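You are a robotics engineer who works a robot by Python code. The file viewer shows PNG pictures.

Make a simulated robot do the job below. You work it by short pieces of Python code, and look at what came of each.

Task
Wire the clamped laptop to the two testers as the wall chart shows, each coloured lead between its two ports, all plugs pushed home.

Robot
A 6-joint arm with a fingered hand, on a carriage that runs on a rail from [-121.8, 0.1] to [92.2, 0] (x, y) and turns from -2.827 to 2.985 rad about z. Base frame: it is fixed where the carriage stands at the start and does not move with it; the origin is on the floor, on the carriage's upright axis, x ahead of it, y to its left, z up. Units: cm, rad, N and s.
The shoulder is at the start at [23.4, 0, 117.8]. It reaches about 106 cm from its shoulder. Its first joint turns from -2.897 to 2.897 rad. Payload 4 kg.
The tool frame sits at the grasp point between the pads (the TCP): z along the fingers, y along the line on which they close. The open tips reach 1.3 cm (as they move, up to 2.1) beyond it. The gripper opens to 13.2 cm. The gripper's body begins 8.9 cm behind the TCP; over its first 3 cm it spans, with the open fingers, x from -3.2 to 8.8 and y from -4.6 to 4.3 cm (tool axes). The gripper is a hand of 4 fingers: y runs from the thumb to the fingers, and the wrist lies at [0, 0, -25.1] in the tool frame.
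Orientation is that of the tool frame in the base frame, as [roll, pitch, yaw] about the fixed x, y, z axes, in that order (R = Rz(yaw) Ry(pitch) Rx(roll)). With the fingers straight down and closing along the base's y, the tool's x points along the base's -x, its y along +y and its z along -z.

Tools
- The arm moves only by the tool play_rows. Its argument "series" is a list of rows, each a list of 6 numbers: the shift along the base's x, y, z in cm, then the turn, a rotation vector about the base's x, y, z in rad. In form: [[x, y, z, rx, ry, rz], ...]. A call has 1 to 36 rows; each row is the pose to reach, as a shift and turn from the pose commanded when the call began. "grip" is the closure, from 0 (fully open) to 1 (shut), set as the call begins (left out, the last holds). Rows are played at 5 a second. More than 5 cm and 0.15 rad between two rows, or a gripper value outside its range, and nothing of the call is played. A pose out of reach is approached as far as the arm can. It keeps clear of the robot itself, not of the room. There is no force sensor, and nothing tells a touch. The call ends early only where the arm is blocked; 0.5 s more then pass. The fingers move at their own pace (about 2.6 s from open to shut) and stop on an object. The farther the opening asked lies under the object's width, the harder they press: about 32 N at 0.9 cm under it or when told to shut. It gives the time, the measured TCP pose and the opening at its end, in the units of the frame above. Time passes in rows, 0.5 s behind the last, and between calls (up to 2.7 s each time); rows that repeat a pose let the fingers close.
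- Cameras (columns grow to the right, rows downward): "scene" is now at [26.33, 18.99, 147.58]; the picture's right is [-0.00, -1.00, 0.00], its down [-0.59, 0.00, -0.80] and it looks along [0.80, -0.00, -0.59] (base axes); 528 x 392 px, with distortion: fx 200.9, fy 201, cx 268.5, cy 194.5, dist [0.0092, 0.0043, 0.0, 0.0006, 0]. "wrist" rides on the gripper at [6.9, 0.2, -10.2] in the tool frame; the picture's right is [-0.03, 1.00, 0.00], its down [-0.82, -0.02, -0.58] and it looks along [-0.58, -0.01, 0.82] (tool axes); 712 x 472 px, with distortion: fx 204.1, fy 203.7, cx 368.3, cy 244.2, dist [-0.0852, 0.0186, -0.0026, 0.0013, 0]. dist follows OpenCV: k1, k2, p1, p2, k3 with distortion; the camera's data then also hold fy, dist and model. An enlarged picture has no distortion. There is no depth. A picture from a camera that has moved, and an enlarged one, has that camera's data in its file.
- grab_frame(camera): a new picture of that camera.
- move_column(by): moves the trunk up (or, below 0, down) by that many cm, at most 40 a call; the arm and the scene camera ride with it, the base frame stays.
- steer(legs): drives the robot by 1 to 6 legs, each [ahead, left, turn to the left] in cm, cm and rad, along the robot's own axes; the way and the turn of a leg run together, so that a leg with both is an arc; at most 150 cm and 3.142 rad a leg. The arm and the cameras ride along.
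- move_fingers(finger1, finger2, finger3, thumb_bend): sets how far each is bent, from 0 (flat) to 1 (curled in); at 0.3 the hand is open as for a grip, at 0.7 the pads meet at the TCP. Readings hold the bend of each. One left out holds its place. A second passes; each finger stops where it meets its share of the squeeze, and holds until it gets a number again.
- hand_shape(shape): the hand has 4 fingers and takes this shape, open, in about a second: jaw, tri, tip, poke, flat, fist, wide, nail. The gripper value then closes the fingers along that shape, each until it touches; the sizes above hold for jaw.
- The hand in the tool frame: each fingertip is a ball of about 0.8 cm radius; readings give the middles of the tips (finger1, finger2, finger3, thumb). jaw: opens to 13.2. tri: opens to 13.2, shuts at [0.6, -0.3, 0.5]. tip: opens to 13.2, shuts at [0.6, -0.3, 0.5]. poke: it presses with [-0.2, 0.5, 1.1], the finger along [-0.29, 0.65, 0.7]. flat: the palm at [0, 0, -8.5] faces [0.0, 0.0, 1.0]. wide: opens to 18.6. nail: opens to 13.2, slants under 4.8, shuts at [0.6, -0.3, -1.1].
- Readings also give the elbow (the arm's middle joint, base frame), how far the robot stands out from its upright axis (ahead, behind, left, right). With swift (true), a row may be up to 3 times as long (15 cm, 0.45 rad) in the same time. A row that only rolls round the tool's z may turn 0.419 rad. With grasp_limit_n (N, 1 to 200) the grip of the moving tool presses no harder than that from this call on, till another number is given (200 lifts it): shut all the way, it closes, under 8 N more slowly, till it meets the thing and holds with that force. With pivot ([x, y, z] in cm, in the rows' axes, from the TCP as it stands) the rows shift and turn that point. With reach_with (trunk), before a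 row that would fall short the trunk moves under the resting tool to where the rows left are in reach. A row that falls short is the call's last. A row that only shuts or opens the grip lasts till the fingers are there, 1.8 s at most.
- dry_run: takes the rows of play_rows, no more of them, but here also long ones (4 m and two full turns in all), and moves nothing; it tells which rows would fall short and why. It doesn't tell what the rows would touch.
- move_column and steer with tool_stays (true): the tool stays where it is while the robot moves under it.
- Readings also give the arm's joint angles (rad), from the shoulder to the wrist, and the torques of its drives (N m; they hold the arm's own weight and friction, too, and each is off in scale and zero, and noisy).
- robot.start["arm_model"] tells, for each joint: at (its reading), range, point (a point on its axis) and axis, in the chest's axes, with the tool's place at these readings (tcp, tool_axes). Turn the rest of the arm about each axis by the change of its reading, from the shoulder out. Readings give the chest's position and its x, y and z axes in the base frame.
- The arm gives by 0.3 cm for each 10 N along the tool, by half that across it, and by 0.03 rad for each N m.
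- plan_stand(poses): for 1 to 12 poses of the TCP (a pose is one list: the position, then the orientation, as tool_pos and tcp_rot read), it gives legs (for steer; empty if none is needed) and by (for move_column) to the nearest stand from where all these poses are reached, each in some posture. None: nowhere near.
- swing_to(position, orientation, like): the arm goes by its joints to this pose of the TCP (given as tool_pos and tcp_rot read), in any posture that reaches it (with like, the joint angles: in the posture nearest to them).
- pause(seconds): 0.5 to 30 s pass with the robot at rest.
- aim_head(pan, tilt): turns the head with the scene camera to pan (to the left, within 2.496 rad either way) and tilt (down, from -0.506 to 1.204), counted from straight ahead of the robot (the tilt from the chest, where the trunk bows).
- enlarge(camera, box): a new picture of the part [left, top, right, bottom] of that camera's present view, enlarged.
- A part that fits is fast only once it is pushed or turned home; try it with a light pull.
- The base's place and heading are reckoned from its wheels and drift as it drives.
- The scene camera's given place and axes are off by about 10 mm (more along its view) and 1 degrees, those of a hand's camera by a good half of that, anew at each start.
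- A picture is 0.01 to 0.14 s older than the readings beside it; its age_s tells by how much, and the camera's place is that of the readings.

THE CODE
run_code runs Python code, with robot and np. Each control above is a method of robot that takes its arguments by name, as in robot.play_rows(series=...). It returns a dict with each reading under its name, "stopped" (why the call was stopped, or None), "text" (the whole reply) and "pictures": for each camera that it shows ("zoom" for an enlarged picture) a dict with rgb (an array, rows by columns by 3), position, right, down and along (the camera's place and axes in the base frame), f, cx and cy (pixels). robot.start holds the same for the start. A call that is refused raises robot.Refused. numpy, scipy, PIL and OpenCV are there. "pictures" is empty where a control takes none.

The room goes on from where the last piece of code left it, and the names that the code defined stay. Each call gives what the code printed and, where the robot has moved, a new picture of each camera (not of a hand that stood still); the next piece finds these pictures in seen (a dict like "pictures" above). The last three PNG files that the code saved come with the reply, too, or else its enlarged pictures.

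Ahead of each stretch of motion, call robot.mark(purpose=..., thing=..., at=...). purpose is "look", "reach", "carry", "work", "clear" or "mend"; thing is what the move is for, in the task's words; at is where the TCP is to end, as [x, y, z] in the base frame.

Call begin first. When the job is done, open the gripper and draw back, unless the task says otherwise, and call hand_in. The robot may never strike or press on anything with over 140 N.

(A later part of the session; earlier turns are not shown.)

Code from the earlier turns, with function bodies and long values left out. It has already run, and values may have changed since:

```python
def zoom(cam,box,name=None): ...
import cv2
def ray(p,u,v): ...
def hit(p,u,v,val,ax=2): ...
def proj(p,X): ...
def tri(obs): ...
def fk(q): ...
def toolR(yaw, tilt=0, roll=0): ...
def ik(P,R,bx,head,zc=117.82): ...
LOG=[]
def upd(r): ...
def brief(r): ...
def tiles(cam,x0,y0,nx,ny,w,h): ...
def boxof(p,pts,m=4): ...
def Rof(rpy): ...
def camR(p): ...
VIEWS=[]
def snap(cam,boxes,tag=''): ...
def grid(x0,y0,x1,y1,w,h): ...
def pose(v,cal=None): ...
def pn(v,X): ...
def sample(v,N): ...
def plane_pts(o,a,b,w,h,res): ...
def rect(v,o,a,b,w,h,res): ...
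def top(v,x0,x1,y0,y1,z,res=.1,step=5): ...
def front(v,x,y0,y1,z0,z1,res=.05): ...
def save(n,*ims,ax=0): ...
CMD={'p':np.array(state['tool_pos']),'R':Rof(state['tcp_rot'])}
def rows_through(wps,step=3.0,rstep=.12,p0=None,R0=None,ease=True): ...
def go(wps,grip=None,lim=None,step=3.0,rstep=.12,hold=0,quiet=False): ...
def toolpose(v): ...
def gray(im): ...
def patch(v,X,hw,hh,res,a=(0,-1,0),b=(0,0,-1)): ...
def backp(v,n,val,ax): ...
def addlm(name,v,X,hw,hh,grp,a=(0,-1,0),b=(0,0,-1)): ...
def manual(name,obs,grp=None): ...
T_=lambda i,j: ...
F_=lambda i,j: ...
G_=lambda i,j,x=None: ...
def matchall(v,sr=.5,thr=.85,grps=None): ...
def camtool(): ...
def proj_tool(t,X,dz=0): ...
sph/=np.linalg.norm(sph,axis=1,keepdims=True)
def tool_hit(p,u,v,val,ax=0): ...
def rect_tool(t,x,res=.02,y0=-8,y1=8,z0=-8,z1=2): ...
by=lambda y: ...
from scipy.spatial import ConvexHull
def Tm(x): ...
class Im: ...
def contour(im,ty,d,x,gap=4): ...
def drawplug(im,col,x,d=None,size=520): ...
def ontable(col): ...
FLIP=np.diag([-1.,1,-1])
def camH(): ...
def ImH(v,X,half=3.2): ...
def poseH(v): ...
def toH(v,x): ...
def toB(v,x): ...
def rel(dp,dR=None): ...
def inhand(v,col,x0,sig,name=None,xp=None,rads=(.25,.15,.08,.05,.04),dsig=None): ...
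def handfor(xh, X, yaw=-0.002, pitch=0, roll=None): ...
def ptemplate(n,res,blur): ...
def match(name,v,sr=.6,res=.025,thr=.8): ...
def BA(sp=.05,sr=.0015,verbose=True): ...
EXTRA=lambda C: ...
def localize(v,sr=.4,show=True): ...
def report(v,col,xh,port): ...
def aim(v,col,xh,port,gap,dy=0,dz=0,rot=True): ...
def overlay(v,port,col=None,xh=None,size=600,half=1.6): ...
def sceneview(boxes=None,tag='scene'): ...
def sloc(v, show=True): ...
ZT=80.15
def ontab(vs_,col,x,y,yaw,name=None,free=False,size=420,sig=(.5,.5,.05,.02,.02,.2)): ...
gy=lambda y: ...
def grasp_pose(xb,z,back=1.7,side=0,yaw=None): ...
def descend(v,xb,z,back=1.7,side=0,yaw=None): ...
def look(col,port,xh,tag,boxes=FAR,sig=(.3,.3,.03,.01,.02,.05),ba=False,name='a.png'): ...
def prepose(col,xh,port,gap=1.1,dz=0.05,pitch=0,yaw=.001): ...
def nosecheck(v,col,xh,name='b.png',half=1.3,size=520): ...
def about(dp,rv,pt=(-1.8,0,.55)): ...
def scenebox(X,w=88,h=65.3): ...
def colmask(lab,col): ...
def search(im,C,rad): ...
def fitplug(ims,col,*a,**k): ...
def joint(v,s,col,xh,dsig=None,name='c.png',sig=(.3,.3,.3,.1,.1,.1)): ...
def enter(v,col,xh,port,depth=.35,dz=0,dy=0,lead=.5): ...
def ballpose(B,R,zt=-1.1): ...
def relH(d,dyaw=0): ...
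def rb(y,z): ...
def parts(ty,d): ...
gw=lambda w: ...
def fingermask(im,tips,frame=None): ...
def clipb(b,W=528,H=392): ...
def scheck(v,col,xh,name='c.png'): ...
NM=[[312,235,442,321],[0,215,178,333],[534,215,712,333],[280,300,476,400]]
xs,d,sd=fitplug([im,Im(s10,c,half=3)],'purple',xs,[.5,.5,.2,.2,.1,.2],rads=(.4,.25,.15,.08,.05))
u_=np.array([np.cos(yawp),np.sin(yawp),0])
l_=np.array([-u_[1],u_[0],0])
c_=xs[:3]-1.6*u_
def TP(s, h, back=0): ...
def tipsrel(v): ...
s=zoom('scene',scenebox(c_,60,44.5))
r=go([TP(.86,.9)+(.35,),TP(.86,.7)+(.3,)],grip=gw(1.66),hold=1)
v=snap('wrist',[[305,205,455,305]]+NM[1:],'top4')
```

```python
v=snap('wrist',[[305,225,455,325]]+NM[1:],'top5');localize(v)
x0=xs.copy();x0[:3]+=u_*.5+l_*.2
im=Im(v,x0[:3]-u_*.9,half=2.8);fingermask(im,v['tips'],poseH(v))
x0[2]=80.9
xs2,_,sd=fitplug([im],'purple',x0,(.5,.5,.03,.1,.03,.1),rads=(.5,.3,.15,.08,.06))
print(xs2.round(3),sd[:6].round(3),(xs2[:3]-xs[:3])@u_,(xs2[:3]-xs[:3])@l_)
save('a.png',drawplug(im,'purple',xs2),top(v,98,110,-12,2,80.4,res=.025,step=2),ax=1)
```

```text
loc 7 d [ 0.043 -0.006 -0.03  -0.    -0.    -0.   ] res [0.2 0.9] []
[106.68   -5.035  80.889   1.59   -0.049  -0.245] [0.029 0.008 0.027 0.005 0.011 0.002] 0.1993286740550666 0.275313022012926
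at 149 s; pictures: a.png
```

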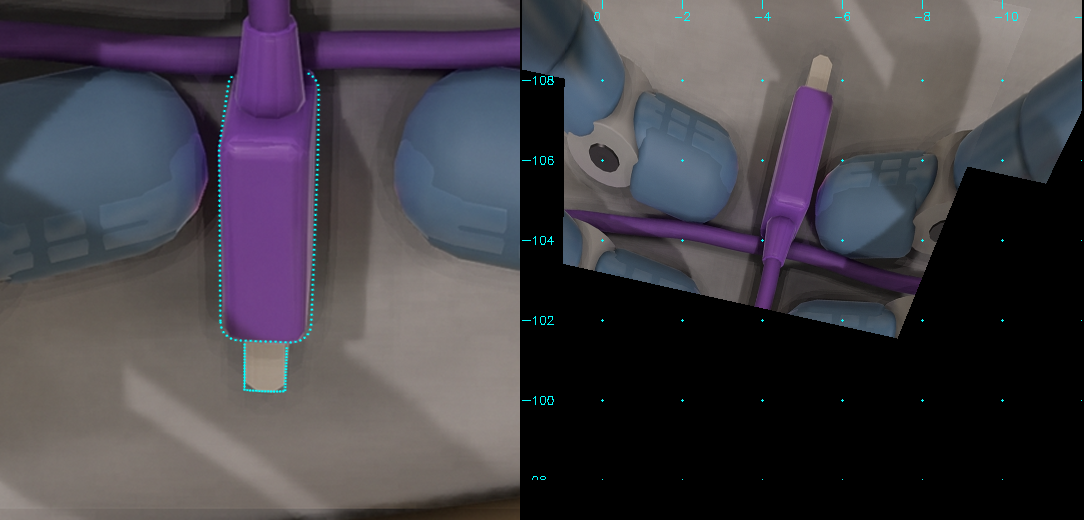

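```python
xs=xs2.copy();yawp=-.255;u_=np.array([np.cos(yawp),np.sin(yawp),0]);l_=np.array([-u_[1],u_[0],0])
c_=xs[:3]-1.65*np.array([np.cos(xs[5]),np.sin(xs[5]),0]);c_[2]=ZT
off=np.array([.03,0,0]);Rt=toolR(yawp,-.08)
robot.mark(purpose='mend',thing='purple lead, laptop plug',at=TP(.9,1.4)[0].tolist())
r=go([TP(.4,2.0)+(.7,),TP(.2,2.9)+(.9,)])
r=go([TP(-1.45,3.0)+(.6,),TP(-1.42,2.0)+(.35,),TP(-.45,2.05)+(.35,),TP(.45,1.85)+(.35,),TP(.95,1.4)+(.3,)],grip=gw(.15))
print(r['fingertips'],r['joint torques'])
v=snap('wrist',[[305,205,455,305]]+NM[1:],'top6');localize(v);tipsrel(v)
save('a.png',v['tiles'][0]['rgb'])
```

```text
t 150.5 n 4 stop None pos [103.29, -3.76, 82.07] err [-0.05  0.21 -0.03] [-0.0032  0.0019 -0.0053] w 1.64 bend [0.71, 0.71, 0.71, 0.55] chest [56.77, 0.2, 95.85]
t 153.9 n 15 stop None pos [103.48, -2.93, 81.28] err [-0.05  0.31  0.68] [-0.004  -0.0176 -0.0006] w 0.0 bend [0.76, 0.77, 0.76, 0.86] chest [56.74, 0.18, 95.96]
[[1.8, 0.51, -1.08], [-1.81, 0.49, -1.25], [-1.86, -0.71, -1.27], [1.89, -0.67, -1.11]] [1.29, -10.65, 0.14, -2.29, -0.76, -0.55, -0.01]
loc 8 d [-0.015  0.058  0.025 -0.001 -0.001 -0.001] res [0.2 0.4] ['TYPEC', 'POWER']
hand-cmd [0.01 0.26 0.68]
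-3.64 1.72 2.32
-0.02 1.7 2.26
0.03 0.5 2.28
-3.72 0.54 2.35
at 154 s; pictures: scene, wrist, a.png
```

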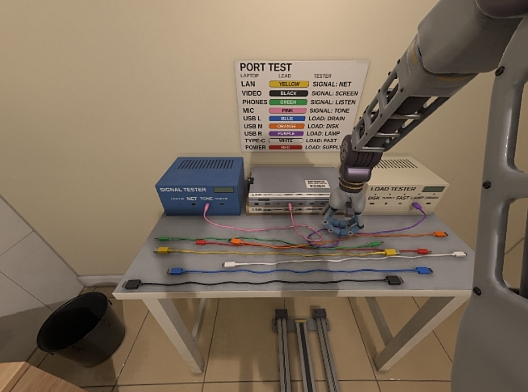

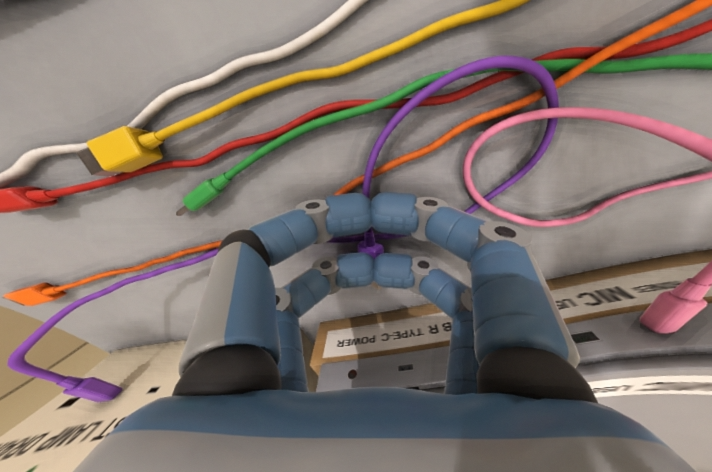

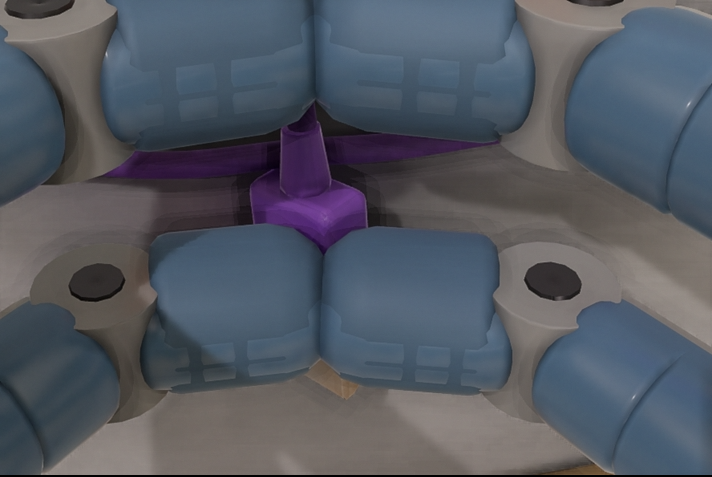

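```python
r=go([TP(.75,2.3)+(.5,),TP(-.2,2.8)+(.5,),TP(-1.3,2.9)+(.6,)])
v=snap('wrist',[[305,205,455,305]]+NM[1:],'top7');localize(v);tipsrel(v)
s=zoom('scene',scenebox(c_,60,44.5))
save('a.png',v['tiles'][0]['rgb'],s['rgb'],ax=1)
```

```text
t 156.1 n 7 stop None pos [102.98, -5.3, 82.15] err [0.02 0.12 0.05] [-0.002  -0.0015 -0.0025] w 0.0 bend [0.76, 0.76, 0.75, 0.86] chest [56.78, 0.15, 95.94]
loc 9 d [-0.085 -0.053 -0.003  0.001 -0.001  0.   ] res [0.3 1. ] ['USBL', 'POWER']
hand-cmd [-0.02  0.01  0.03]
-3.56 -0.82 3.19
0.01 -0.81 2.85
0.04 -1.92 2.84
-3.67 -1.95 3.23
at 156 s; pictures: scene, wrist, a.png
```

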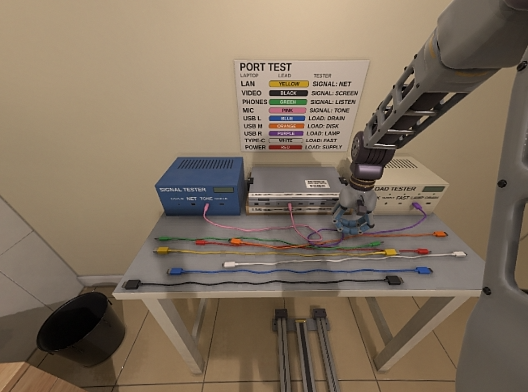

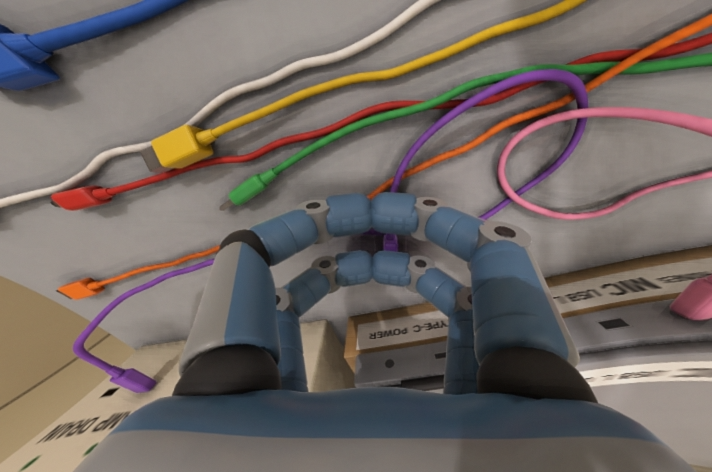

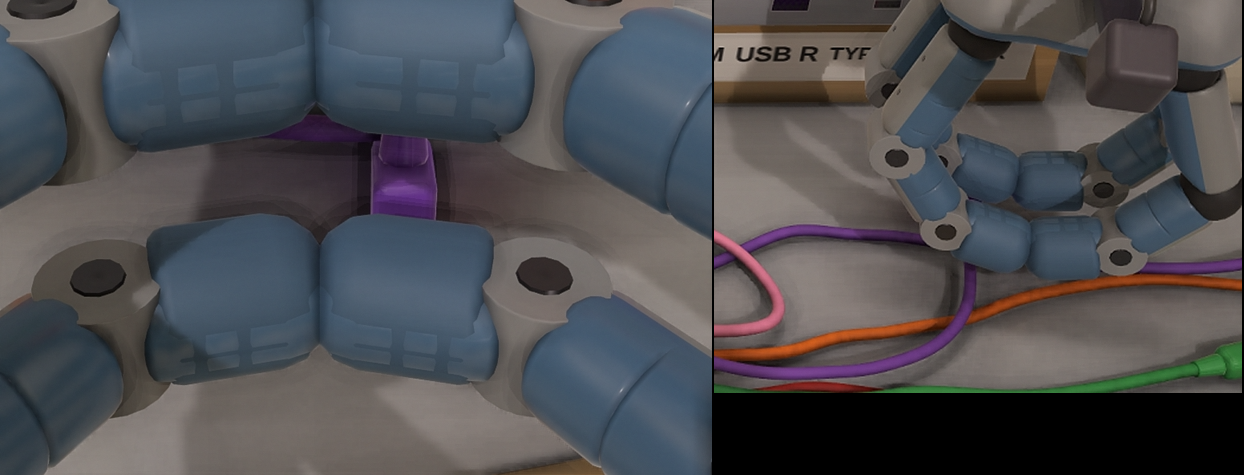

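```python
r=go([TP(-1.36,2.45)+(.45,),TP(-1.38,1.95)+(.3,)])
print(r['fingertips'],r['joint torques'])
v=snap('wrist',[[305,205,455,305]]+NM[1:],'top8');localize(v);tipsrel(v)
save('a.png',v['tiles'][0]['rgb'])
```

```text
t 157.2 n 4 stop None pos [102.8, -5.5, 81.33] err [-0.14 -0.    0.18] [-0.003  -0.0013 -0.0014] w 0.0 bend [0.76, 0.76, 0.75, 0.86] chest [56.76, 0.15, 95.95]
[[1.78, 0.46, -1.08], [-1.83, 0.4, -1.13], [-1.8, -0.64, -1.08], [1.89, -0.67, -1.11]] [-0.52, -16.66, -0.02, -4.28, 0.04, -0.11, -0.15]
loc 6 d [-0.044  0.057 -0.056 -0.001 -0.     0.001] res [0.5 0.6] ['POWER']
hand-cmd [-0.09 -0.06  0.21]
-3.62 -0.99 2.42
-0.02 -1.06 2.2
-0.06 -2.1 2.16
-3.74 -2.12 2.45
at 157 s; pictures: scene, wrist, a.png
```

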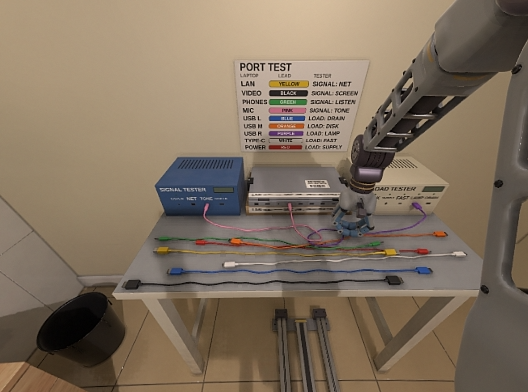

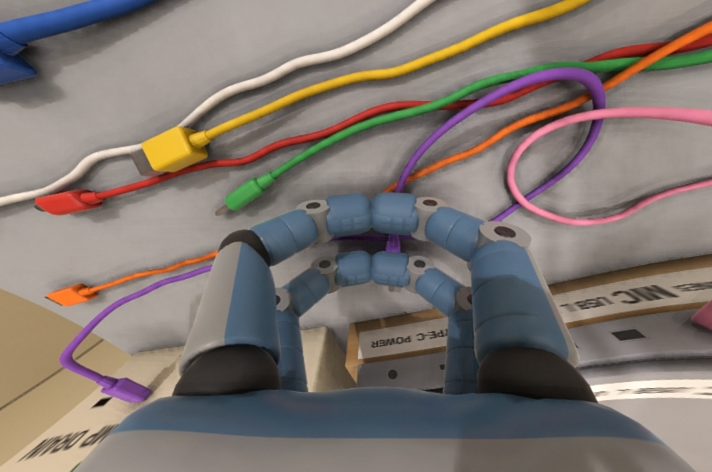

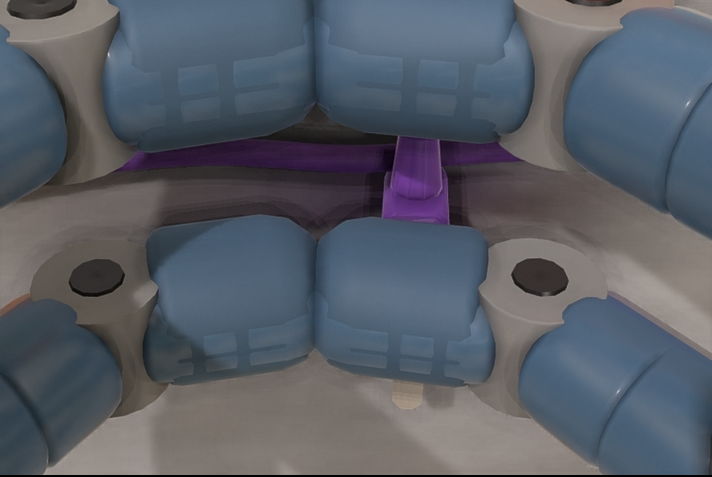

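```python
r=go([TP(-1.34,1.82)+(.2,),TP(-1.3,1.82)+(.2,),TP(-.5,1.95)+(.3,),TP(.35,1.8)+(.35,),TP(.82,1.35)+(.3,)])
print(r['fingertips'],r['joint torques'])
v=snap('wrist',[[305,205,455,305]]+NM[1:],'top9');localize(v);tipsrel(v)
save('a.png',v['tiles'][0]['rgb'])
```

```text
t 159.8 n 11 stop None pos [103.37, -3.33, 80.73] err [-0.12  0.04  0.18] [-0.0025 -0.0035 -0.0015] w 0.0 bend [0.76, 0.76, 0.75, 0.86] chest [56.76, 0.15, 95.95]
[[1.78, 0.46, -1.08], [-1.78, 0.53, -1.13], [-1.8, -0.64, -1.08], [1.89, -0.67, -1.11]] [-1.23, -17.23, -0.06, -4.74, 0.01, -0.23, -0.13]
loc 8 d [ 0.009 -0.033  0.084  0.001 -0.001  0.001] res [0.3 0.7] ['TYPEC', 'POWER']
hand-cmd [-0.07 -0.03  0.28]
-3.6 1.25 1.89
-0.05 1.31 1.67
-0.04 0.14 1.62
-3.71 0.12 1.93
at 160 s; pictures: scene, wrist, a.png
```

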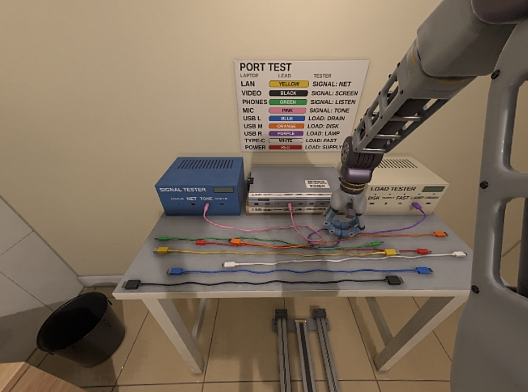

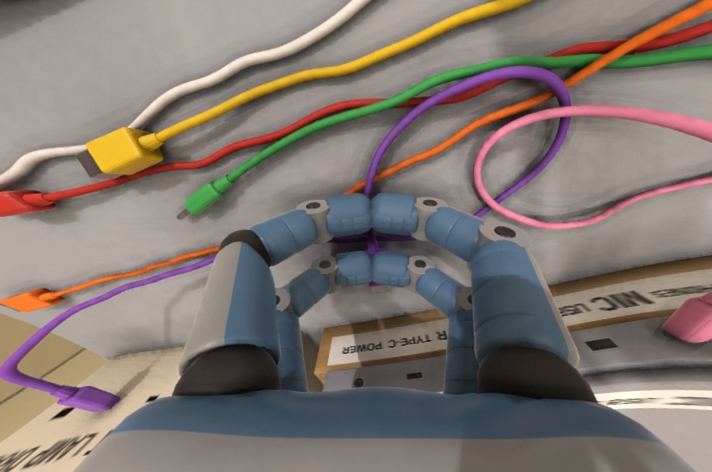

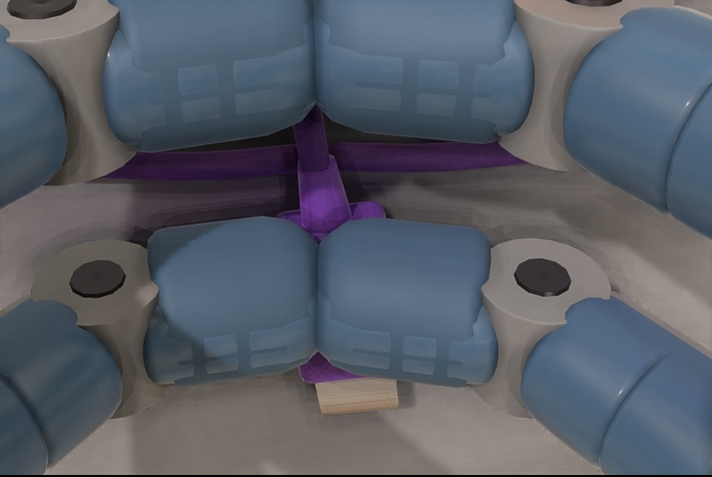

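```python
def pinfit(v,x0,name='a.png',sig=(.4,.4,.08,.1,.05,.15)):
    xb=toB(v,x0);xb[2]=ZT+.5;xb[4]=0
    im=Im(v,xb[:3]-u_*.9,half=2.6);fingermask(im,v['tips'],poseH(v))
    # mask the whole distal links
    p,R=poseH(v);im.ex=[]
    for c in v['tips']:
        c=FLIP@np.array(c);sg=np.sign(c[1])
        P=np.r_[c+sph[:600]*[1.1,.85,.9],c+np.array([0,2*sg,.6])+sph[:600]*[1.1,.85,.9]]@R.T+p
        u=im.pr(P);im.ex.append(u[ConvexHull(u).vertices].astype(np.float32))
    x,_,sd=fitplug([im],'purple',xb,sig,rads=(.3,.2,.12,.08,.06))
    h=toH(v,x);t,Q=Tm(h);mid=(FLIP@np.array(v['tips'][1])+FLIP@np.array(v['tips'][2]))/2
    print('base',x.round(3),'sd',sd[:6].round(3));print('hand',h.round(3),'pinch back',((t-mid)@Q[:,0]).round(2),'plug left of tips',((t-mid)@Q[:,1]).round(2))
    save(name,drawplug(im,'purple',x));return x,h
xf,hf=pinfit(v,[3.9,.55,0,0,0,.2])
```

```text
base [107.23   -3.903  80.601   0.036   0.012  -0.1  ] sd [0.041 0.011 0.049 0.014 0.009 0.005]
hand [ 3.813  0.484  0.062  0.027 -0.063  0.16 ] pinch back 2.01 plug left of tips 0.18
at 160 s; pictures: a.png
```

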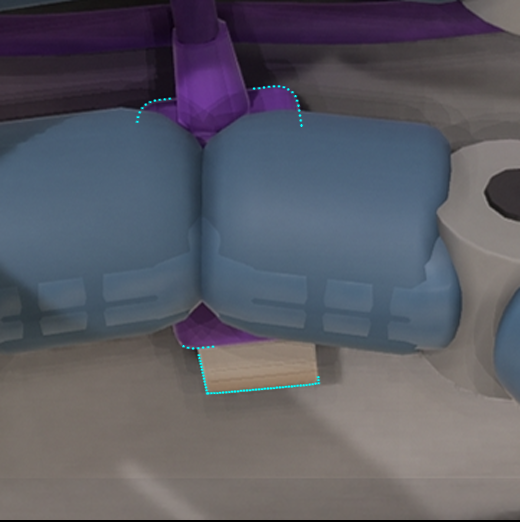

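```python
Rt=toolR(yawp+.09,-.08)
r=go([TP(.9,1.08)+(.3,)],grip=gw(.95),hold=1)
print(r['fingertips'],r['joint torques'])
v=snap('wrist',[[305,205,455,305]]+NM[1:],'top10');localize(v);tipsrel(v)
xf,hf=pinfit(v,toH(v,xf),'b.png')
save('a.png',v['tiles'][0]['rgb'])
```

```text
t 160.6 n 2 stop None pos [103.42, -3.2, 80.41] err [-0.06  0.26  0.13] [ 0.0045 -0.0068 -0.004 ] w 0.81 bend [0.73, 0.74, 0.74, 0.57] chest [56.77, 0.15, 95.95]
[[1.79, 1.32, -1.1], [-1.7, 0.97, -1.3], [-1.77, -1.02, -1.29], [1.82, -1.33, -1.07]] [-0.59, -16.03, -0.24, -3.85, -0.02, 0.16, -0.13]
loc 9 d [-0.043  0.04  -0.003 -0.001 -0.002 -0.001] res [0.4 1.1] ['TYPEC', 'POWER']
hand-cmd [-0.02  0.05  0.37]
-3.68 1.95 1.73
-0.17 1.9 1.67
0.07 -0.08 1.65
-3.49 -0.69 1.69
base [107.265  -3.903  80.595   0.016  -0.004  -0.093] sd [0.027 0.005 0.031 0.011 0.007 0.003]
hand [ 3.824  0.155  0.225  0.007 -0.075  0.077] pinch back 2.01 plug left of tips 0.01
at 161 s; pictures: scene, wrist, b.png, a.png
```

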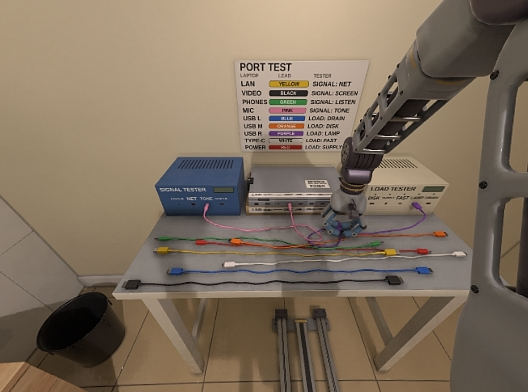

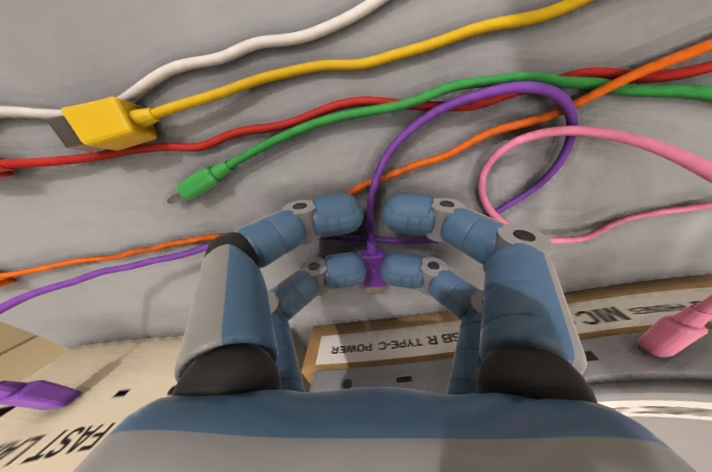

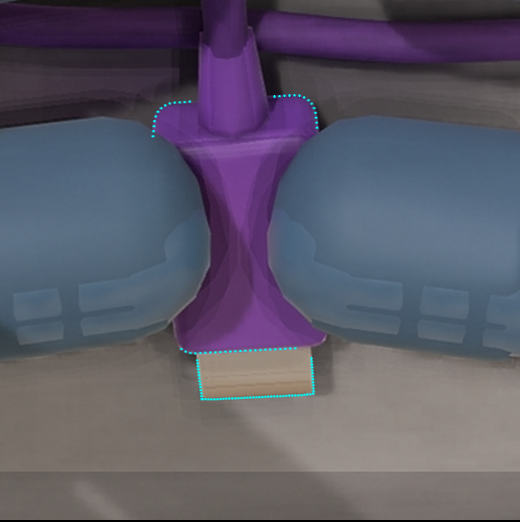

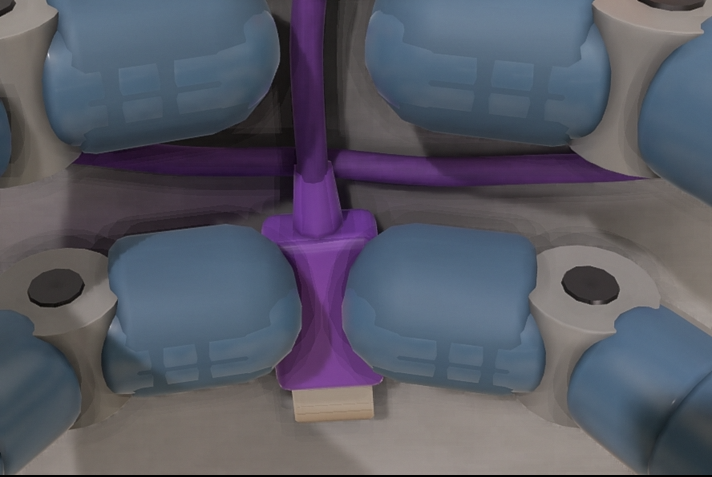

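```python
r=go([TP(.9,.9)+(.2,)],grip=gw(1.3),hold=1)
print(r['fingertips'],r['joint torques'])
v=snap('wrist',[[305,205,455,305]]+NM[1:],'top11');localize(v);tipsrel(v)
xf,hf=pinfit(v,toH(v,xf),'b.png')
save('a.png',v['tiles'][0]['rgb'])
```

```text
t 162.7 n 2 stop None pos [103.32, -3.37, 80.13] err [-0.16  0.09  0.03] [ 0.0037  0.0004 -0.0029] w 1.43 bend [0.72, 0.71, 0.7, 0.57] chest [56.78, 0.15, 95.93]
[[1.83, 1.34, -1.09], [-1.78, 1.54, -1.0], [-1.83, -1.77, -0.91], [1.75, -1.45, -1.15]] [-0.33, -18.84, 0.16, -5.97, 0.03, 0.11, -0.16]
loc 5 d [-0.019  0.019 -0.023 -0.001 -0.001 -0.001] res [0.2 0.6] []
hand-cmd [-0.09  0.03  0.08]
-3.79 1.93 1.26
-0.23 2.43 0.89
0.1 -0.86 0.78
-3.47 -0.85 1.31
base [107.178  -4.076  80.665  -0.093  -0.016  -0.152] sd [0.066 0.018 0.075 0.018 0.015 0.004]
hand [ 3.797  0.003  0.792 -0.098 -0.095  0.018] pinch back 1.97 plug left of tips 0.12
at 163 s; pictures: scene, wrist, b.png, a.png
```

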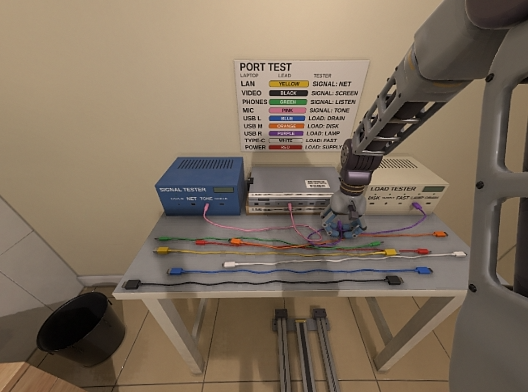

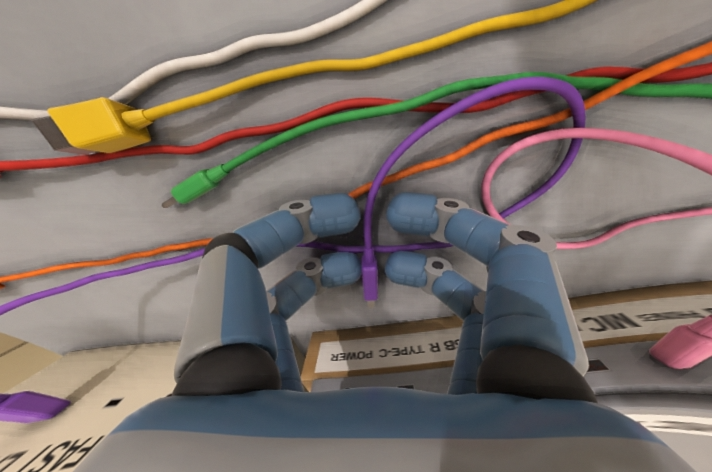

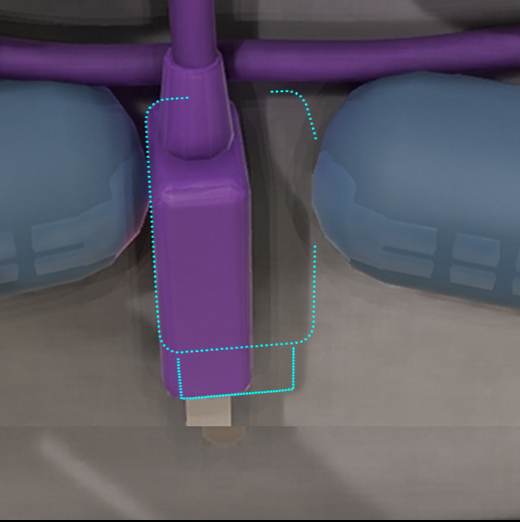

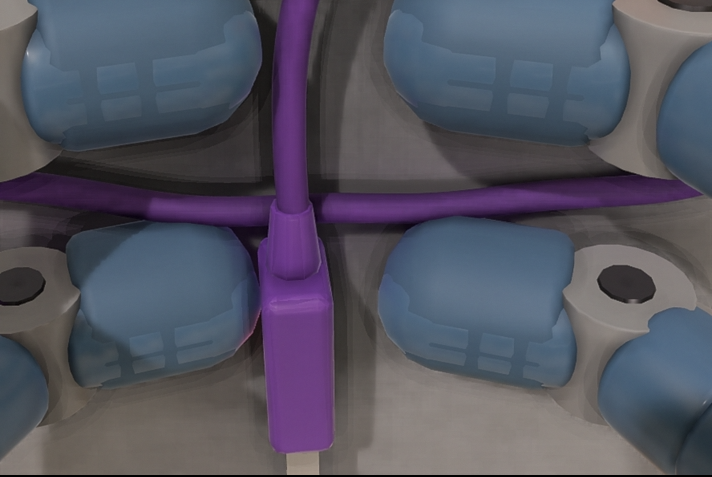

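```python
for v_ in VIEWS: print(v_['id'],v_['cam'],v_['tag'],np.round(v_['tp'],1),len(v_['tiles']),end=' | ')
print()
print([ (l['time'],np.round(l['tool_pos'],1).tolist()) for l in LOG][-75:])
```

```text
0 scene start [103.6 -38.7 107.6] 15 | 1 wrist start [103.6 -38.7 107.6] 9 | 2 wrist wp1 [103.4 -30.   97.1] 9 | 3 wrist wp2 [104.5 -29.8  88.4] 20 | 4 wrist pinkR pre [105.5 -29.9  82.4] 4 | 5 wrist pinkR grip [105.8 -29.7  81.5] 1 | 6 wrist pinkR lift [105.2 -30.   83.8] 1 | 7 wrist MIC pre [104.4  10.9  86.6] 13 | 8 wrist MIC near [105.9  11.2  86.1] 4 | 9 wrist MIC enter [106.7  11.1  86.1] 4 | 10 wrist MIC home [107.8  11.1  86. ] 4 | 11 wrist MIC regrip [107.2  11.6  85.6] 4 | 12 wrist MIC home2 [107.6  11.7  85.4] 4 | 13 wrist MIC home3 [108.1  11.7  85.6] 4 | 14 wrist MIC pull [107.8  11.7  85.6] 2 | 15 wrist MIC pull [107.8  11.7  85.6] 2 | 16 scene scene [107.8  11.7  85.6] 6 | 17 wrist pinkL pre [105.2  27.9  84.4] 3 | 18 wrist pinkL grip [105.1  27.9  81.6] 1 | 19 wrist pinkL lift [104.4  27.9  84. ] 1 | 20 wrist TONE pre [105.2  38.2  86.5] 7 | 21 scene scene [105.2  38.2  86.5] 1 | 22 wrist pinkL pre2 [105.2  39.3  84. ] 3 | 23 scene scene [105.2  39.3  84. ] 1 | 24 wrist pinkL grip2 [105.1  39.3  81.7] 1 | 25 wrist TONE pre [105.4  38.3  86.2] 6 | 26 wrist TONE enter [106.9  38.3  86.1] 4 | 27 wrist TONE home [108.4  38.6  86. ] 4 | 28 wrist TONE regrip [107.3  38.1  85.6] 4 | 29 wrist TONE home [108.4  38.1  85.6] 4 | 30 wrist TONE neck [105.6  38.1  85.5] 4 | 31 wrist TONE home [106.5  38.1  85.3] 4 | 32 wrist TONE pull [106.1  38.3  85.5] 5 | 33 scene scene [106.1  38.3  85.5] 1 | 34 wrist purpleL pre [105.   42.8  84.1] 3 | 35 wrist purpleL down [104.8  43.   81.7] 1 | 36 wrist purpleL swept [104.9  42.8  81.5] 3 | 37 wrist purpleL grip [105.1  42.6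  81.6] 3 | 38 wrist purpleL lift [103.9  43.1  84.5] 1 | 39 scene scene [103.9  43.1  84.5] 1 | 40 wrist USBR pre [105.5   0.9  86.5] 6 | 41 scene scene [105.5   0.9  86.5] 3 | 42 wrist USBR enter [107.2   0.7  86.7] 6 | 43 scene scene [107.2   0.7  86.7] 15 | 44 wrist nail [106.1  -0.   84.7] 5 | 45 wrist purple tipped [106.2  -0.8  80.5] 4 | 46 wrist purple tipped2 [105.9  -2.   81.2] 4 | 47 wrist purple tipped3 [105.7  -2.7  81. ] 4 | 48 wrist purple tipped4 [106.1  -0.5  80.8] 4 | 49 wrist purple tipped5 [106.3   1.3  80.9] 4 | 50 wrist purple rolled [106.4   3.3  81. ] 4 | 51 wrist purple rolled2 [106.8   5.   80.7] 4 | 52 wrist purple flat [105.2   1.1  82.1] 5 | 53 scene scene [105.2   1.1  82.1] 2 | 54 wrist purpleR pre [101.7 -14.4  84.5] 3 | 55 wrist purpleR grip [101.5 -14.3  81.9] 1 | 56 wrist purpleR pulled [104.3 -26.   83.6] 1 | 57 scene scene [104.3 -26.   83.6] 6 | 58 wrist purpleR down [104.2 -25.3  82.3] 2 | 59 scene scene [104.2 -25.3  82.3] 1 | 60 wrist purpleR nail [104.3 -25.4  82.4] 2 | 61 wrist purpleR nailgrip [104.4 -25.   80. ] 2 | 62 wrist purpleR lifted [104.  -25.4  82.3] 1 | 63 wrist LAMP pre [105.6 -29.1  84.6] 6 | 64 scene scene [105.6 -29.1  84.6] 2 | 65 wrist LAMP near [106.4 -29.1  84.6] 4 | 66 wrist LAMP enter [106.7 -29.   84.5] 4 | 67 wrist LAMP push [106.9 -28.9  84.4] 4 | 68 wrist LAMP home [107.6 -29.   84.5] 4 | 69 wrist LAMP pull [107.4 -29.1  84.7] 5 | 70 scene scene [107.4 -29.1  84.7] 6 | 71 wrist purpleL again [102.7  -4.3  83.5] 4 | 72 wrist top1 [102.7  -5.9  81.4] 4 | 73 wrist top2 [103.3  -3.6  80.9] 4 | 74 wrist top3 [103.3  -3.5  80.5] 4 | 75 wrist top4 [103.1  -3.7  80. ] 4 | 76 wrist top5 [103.1  -3.7  80. ] 4 | 77 wrist top6 [103.5  -2.9  81.3] 4 | 78 wrist top7 [103.   -5.3  82.2] 4 | 79 wrist top8 [102.8  -5.5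  81.3] 4 | 80 wrist top9 [103.4  -3.3  80.7] 4 | 81 wrist top10 [103.4  -3.2  80.4] 4 | 82 wrist top11 [103.3  -3.4  80.1] 4 | 
[(10.3, [103.4, -30.0, 97.1]), (14.2, [104.5, -29.8, 88.4]), (16.4, [105.5, -29.9, 82.4]), (17.4, [105.8, -29.7, 81.5]), (20.0, [105.2, -30.0, 83.8]), (24.9, [104.4, 10.9, 86.6]), (25.9, [105.9, 11.2, 86.1]), (26.8, [106.7, 11.1, 86.1]), (27.8, [107.8, 11.1, 86.0]), (29.8, [107.2, 11.7, 85.6]), (31.9, [107.6, 11.7, 85.4]), (32.9, [108.1, 11.7, 85.6]), (33.6, [107.8, 11.7, 85.6]), (34.2, [107.8, 11.7, 85.6]), (35.1, [107.7, 11.6, 85.6]), (39.1, [105.2, 27.9, 84.4]), (40.0, [105.1, 27.8, 81.6]), (42.1, [104.4, 27.9, 84.0]), (45.8, [105.2, 38.2, 86.5]), (47.8, [105.2, 39.3, 84.0]), (48.9, [105.1, 39.3, 81.7]), (53.6, [105.4, 38.3, 86.2]), (55.2, [106.9, 38.3, 86.1]), (56.7, [108.4, 38.6, 86.0]), (57.2, [108.2, 38.4, 86.1]), (59.3, [107.3, 38.1, 85.6]), (61.9, [108.4, 38.1, 85.6]), (63.9, [105.6, 38.1, 85.4]), (67.1, [106.5, 38.1, 85.3]), (68.2, [106.1, 38.3, 85.5]), (69.3, [105.9, 38.2, 85.6]), (73.1, [105.0, 42.6, 84.2]), (76.9, [104.8, 43.0, 81.7]), (78.9, [105.1, 42.8, 81.5]), (81.4, [103.9, 43.1, 84.5]), (87.3, [105.5, 0.9, 86.5]), (88.3, [107.2, 0.7, 86.7]), (89.3, [105.9, 0.2, 85.8]), (92.8, [106.1, -0.0, 84.7]), (94.8, [106.2, -0.8, 80.5]), (96.1, [105.9, -2.0, 81.2]), (97.3, [105.7, -2.7, 81.0]), (98.7, [106.1, -0.5, 80.8]), (100.5, [106.3, 1.3, 80.9]), (102.6, [106.4, 3.3, 81.0]), (104.8, [106.8, 5.0, 80.7]), (107.0, [105.2, 1.1, 82.1]), (110.4, [101.7, -14.4, 84.5]), (114.5, [101.6, -14.7, 83.9]), (116.4, [101.5, -14.2, 81.9]), (120.5, [104.3, -26.0, 83.6]), (121.4, [104.3, -25.3, 82.2]), (123.9, [104.3, -25.4, 82.4]), (125.0, [104.3, -25.0, 80.0]), (126.4, [104.4, -25.0, 80.0]), (128.2, [104.0, -25.4, 82.3]), (132.4, [105.6, -29.1, 84.6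]), (133.2, [106.4, -29.1, 84.6]), (134.0, [106.7, -29.0, 84.5]), (135.5, [106.9, -28.9, 84.4]), (136.6, [107.6, -29.0, 84.5]), (137.7, [107.4, -29.1, 84.7]), (138.9, [107.4, -29.1, 84.5]), (142.0, [102.7, -4.3, 83.5]), (143.6, [102.7, -5.9, 81.4]), (146.0, [103.3, -3.6, 80.9]), (147.3, [103.3, -3.5, 80.5]), (149.2, [103.1, -3.7, 80.0]), (150.5, [103.3, -3.8, 82.1]), (153.9, [103.5, -2.9, 81.3]), (156.1, [103.0, -5.3, 82.2]), (157.2, [102.8, -5.5, 81.3]), (159.8, [103.4, -3.3, 80.7]), (160.6, [103.4, -3.2, 80.4]), (162.7, [103.3, -3.4, 80.1])]
at 163 s; pictures: none, as the robot has not moved
```

```python
ims=[top(VIEWS[i],92,112,-38,26,80.4,res=.06,step=5) for i in (43,57,70)]
save('a.png',*ims)
print([[np.round(t['position'],1).tolist(),round(t['f'])] for t in VIEWS[53]['tiles']])
save('b.png',VIEWS[53]['tiles'][0]['rgb'],VIEWS[53]['tiles'][1]['rgb'],ax=1)
save('c.png',VIEWS[52]['tiles'][0]['rgb'],VIEWS[71]['tiles'][0]['rgb'],ax=1)
```

```text
[[[59.6, 19.1, 125.8], 1218], [[59.6, 19.1, 125.8], 1208]]
at 163 s; pictures: a.png, b.png, c.png
```

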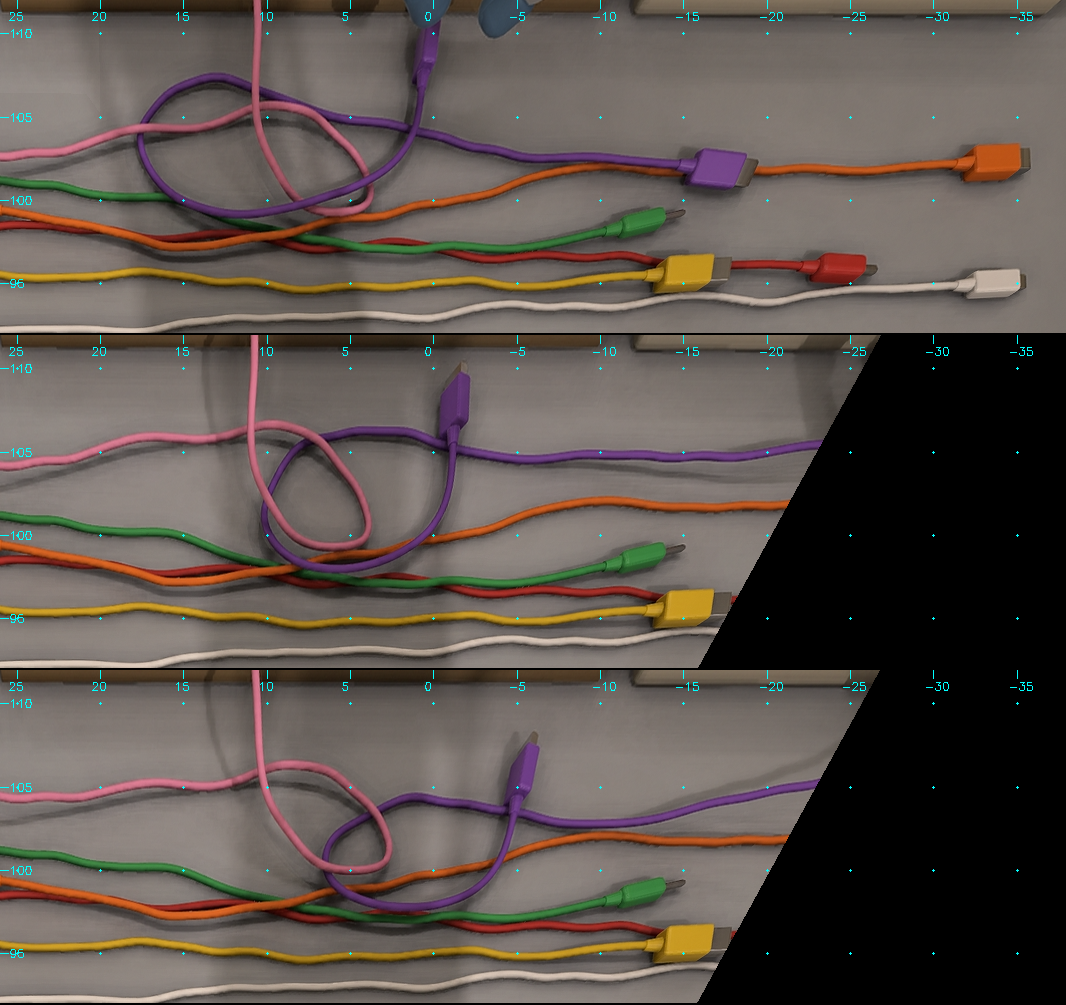

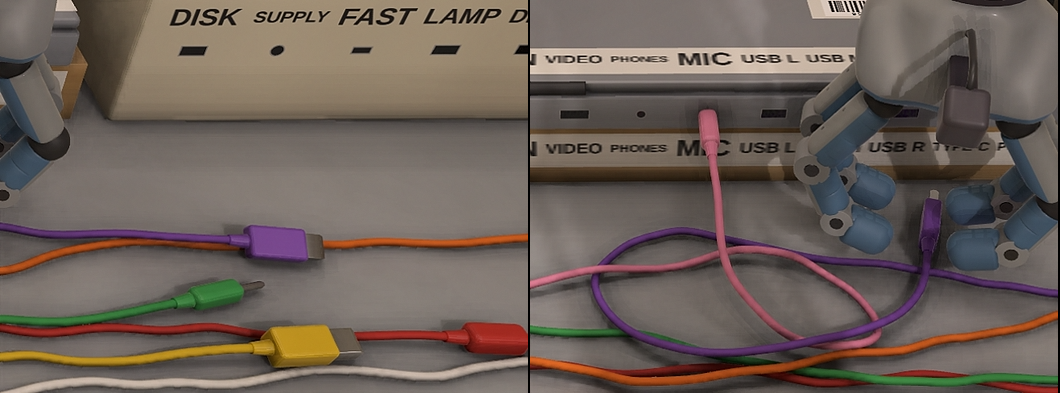

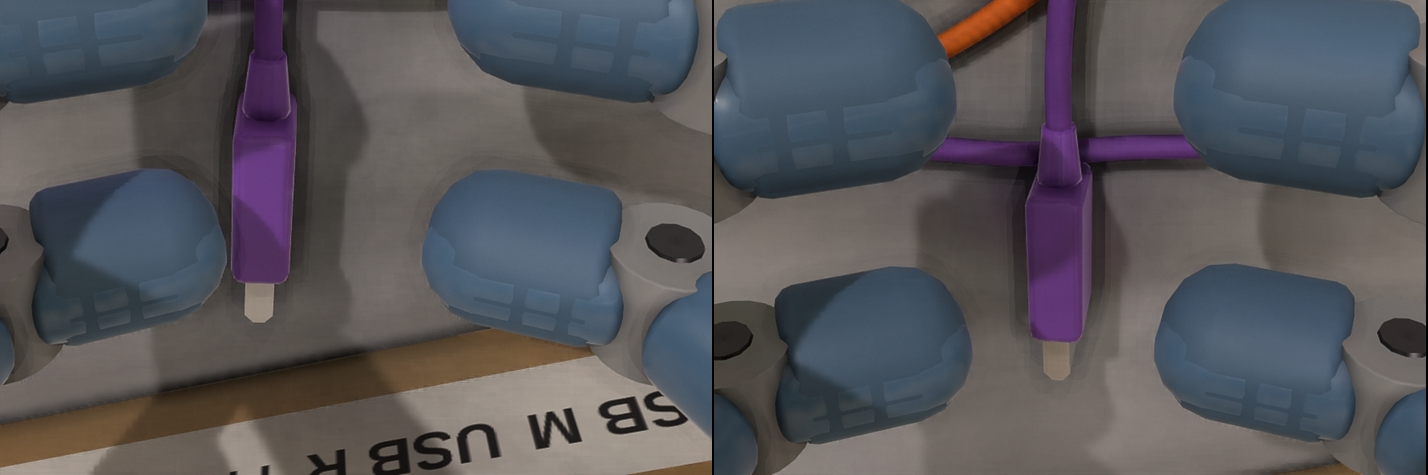

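```python
sm=lambda i:cv2.resize(VIEWS[i]['tiles'][0]['rgb'],None,fx=.55,fy=.55,interpolation=cv2.INTER_AREA)
rows=[np.concatenate([cv2.resize(sm(i),(390,262)) for i in r_],1) for r_ in ((44,45,46),(47,48,49),(50,51,52))]
save('a.png',*rows)
```

```text
at 163 s; pictures: a.png
```

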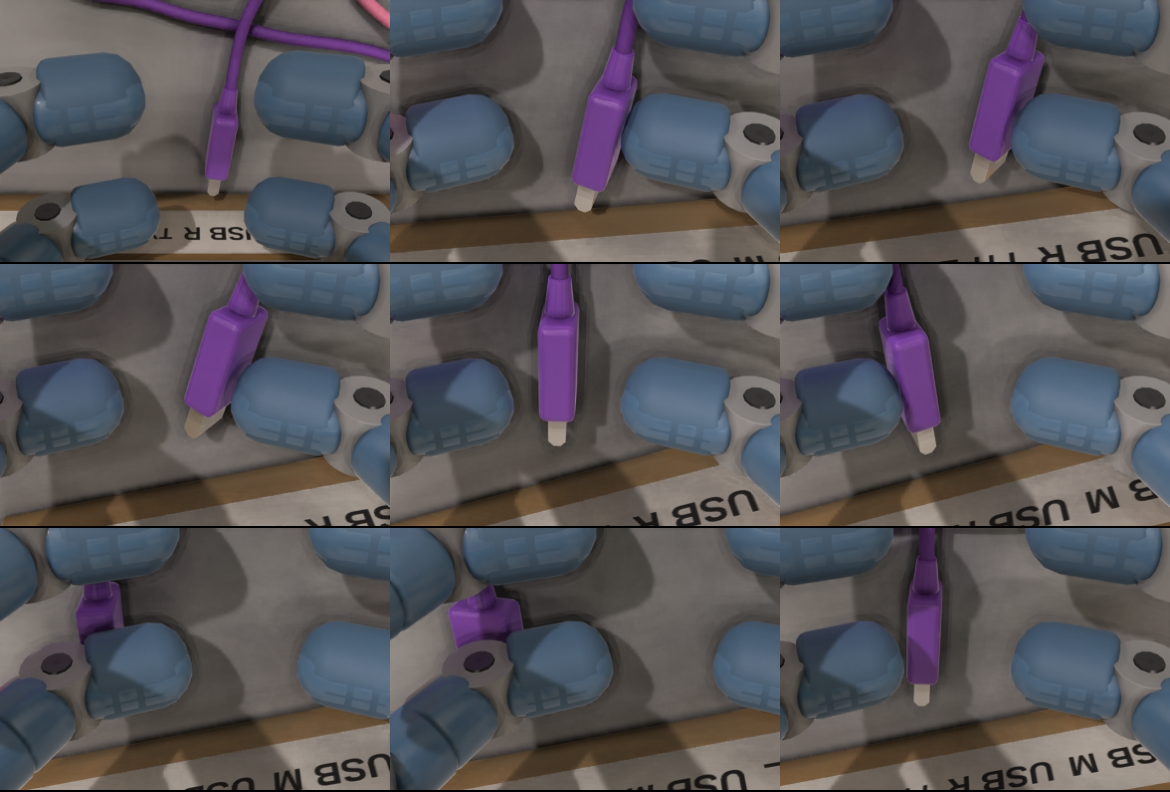

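```python
ims=[]
for i,c in ((43,[108,0.3,80.8]),(57,[107.3,-1.7,80.8]),(70,[105,-4.9,80.8])):
    im=Im(VIEWS[i],np.array(c),half=3.2);ims.append(cv2.resize(im.rgb,(420,420),interpolation=cv2.INTER_CUBIC))
save('a.png',*ims,ax=1)
save('b.png',*[t['rgb'] for t in VIEWS[41]['tiles'][:2]],ax=1)
s=snap('scene',[scenebox([106,-26,83]),scenebox([103,-12,81]),scenebox([103,3,81])],'scene');sloc(s,show=False)
save('c.png',s['tiles'][0]['rgb'],s['tiles'][2]['rgb'],ax=1)
```

```text
at 163 s; pictures: a.png, b.png, c.png
```

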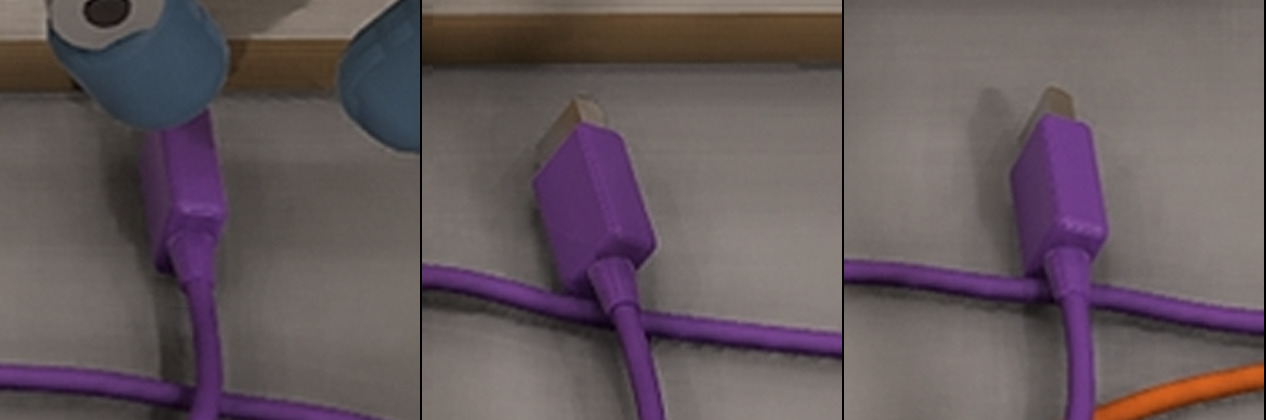

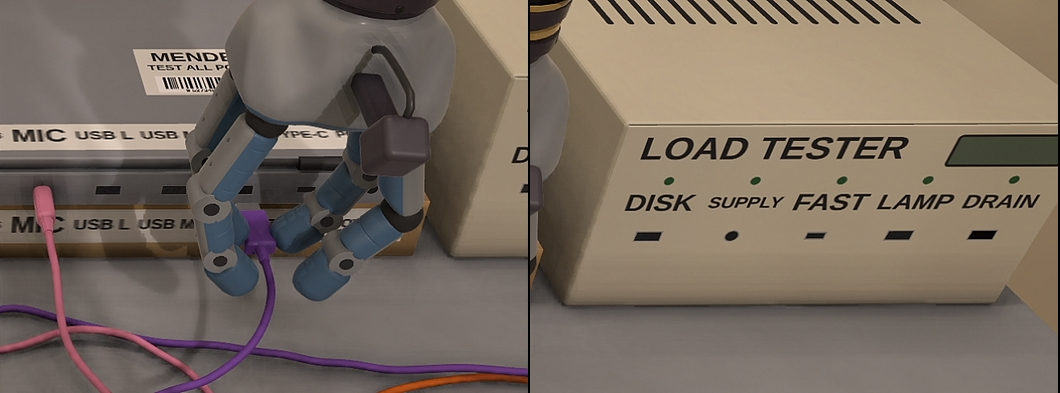

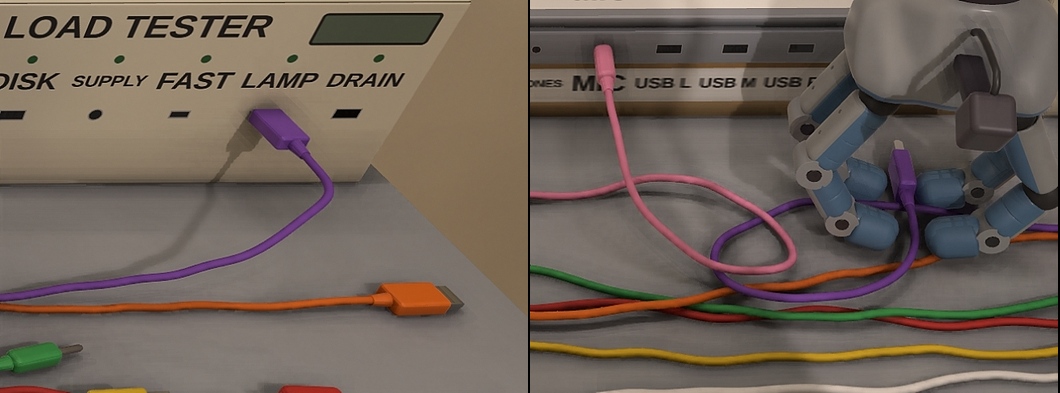

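```python
v=snap('wrist',[[305,225,455,325]]+NM[1:],'top12');localize(v)
x0=np.array([107.1,-4.4,80.9,1.6,0,-.13])
im=Im(v,x0[:3]-u_*.9,half=2.8);fingermask(im,v['tips'],poseH(v))
xs2,_,sd=fitplug([im],'purple',x0,(.5,.5,.03,.1,.03,.1),rads=(.5,.3,.15,.08,.06))
print(xs2.round(3),sd[:6].round(3))
save('a.png',drawplug(im,'purple',xs2),top(v,98,110,-10,4,80.4,res=.025,step=2),ax=1)
```

```text
loc 5 d [-0.011  0.013 -0.013 -0.001 -0.001 -0.001] res [0.1 0.6] []
[107.256  -4.243  80.892   1.529  -0.027  -0.156] [0.03  0.008 0.027 0.01  0.01  0.003]
at 163 s; pictures: a.png
```

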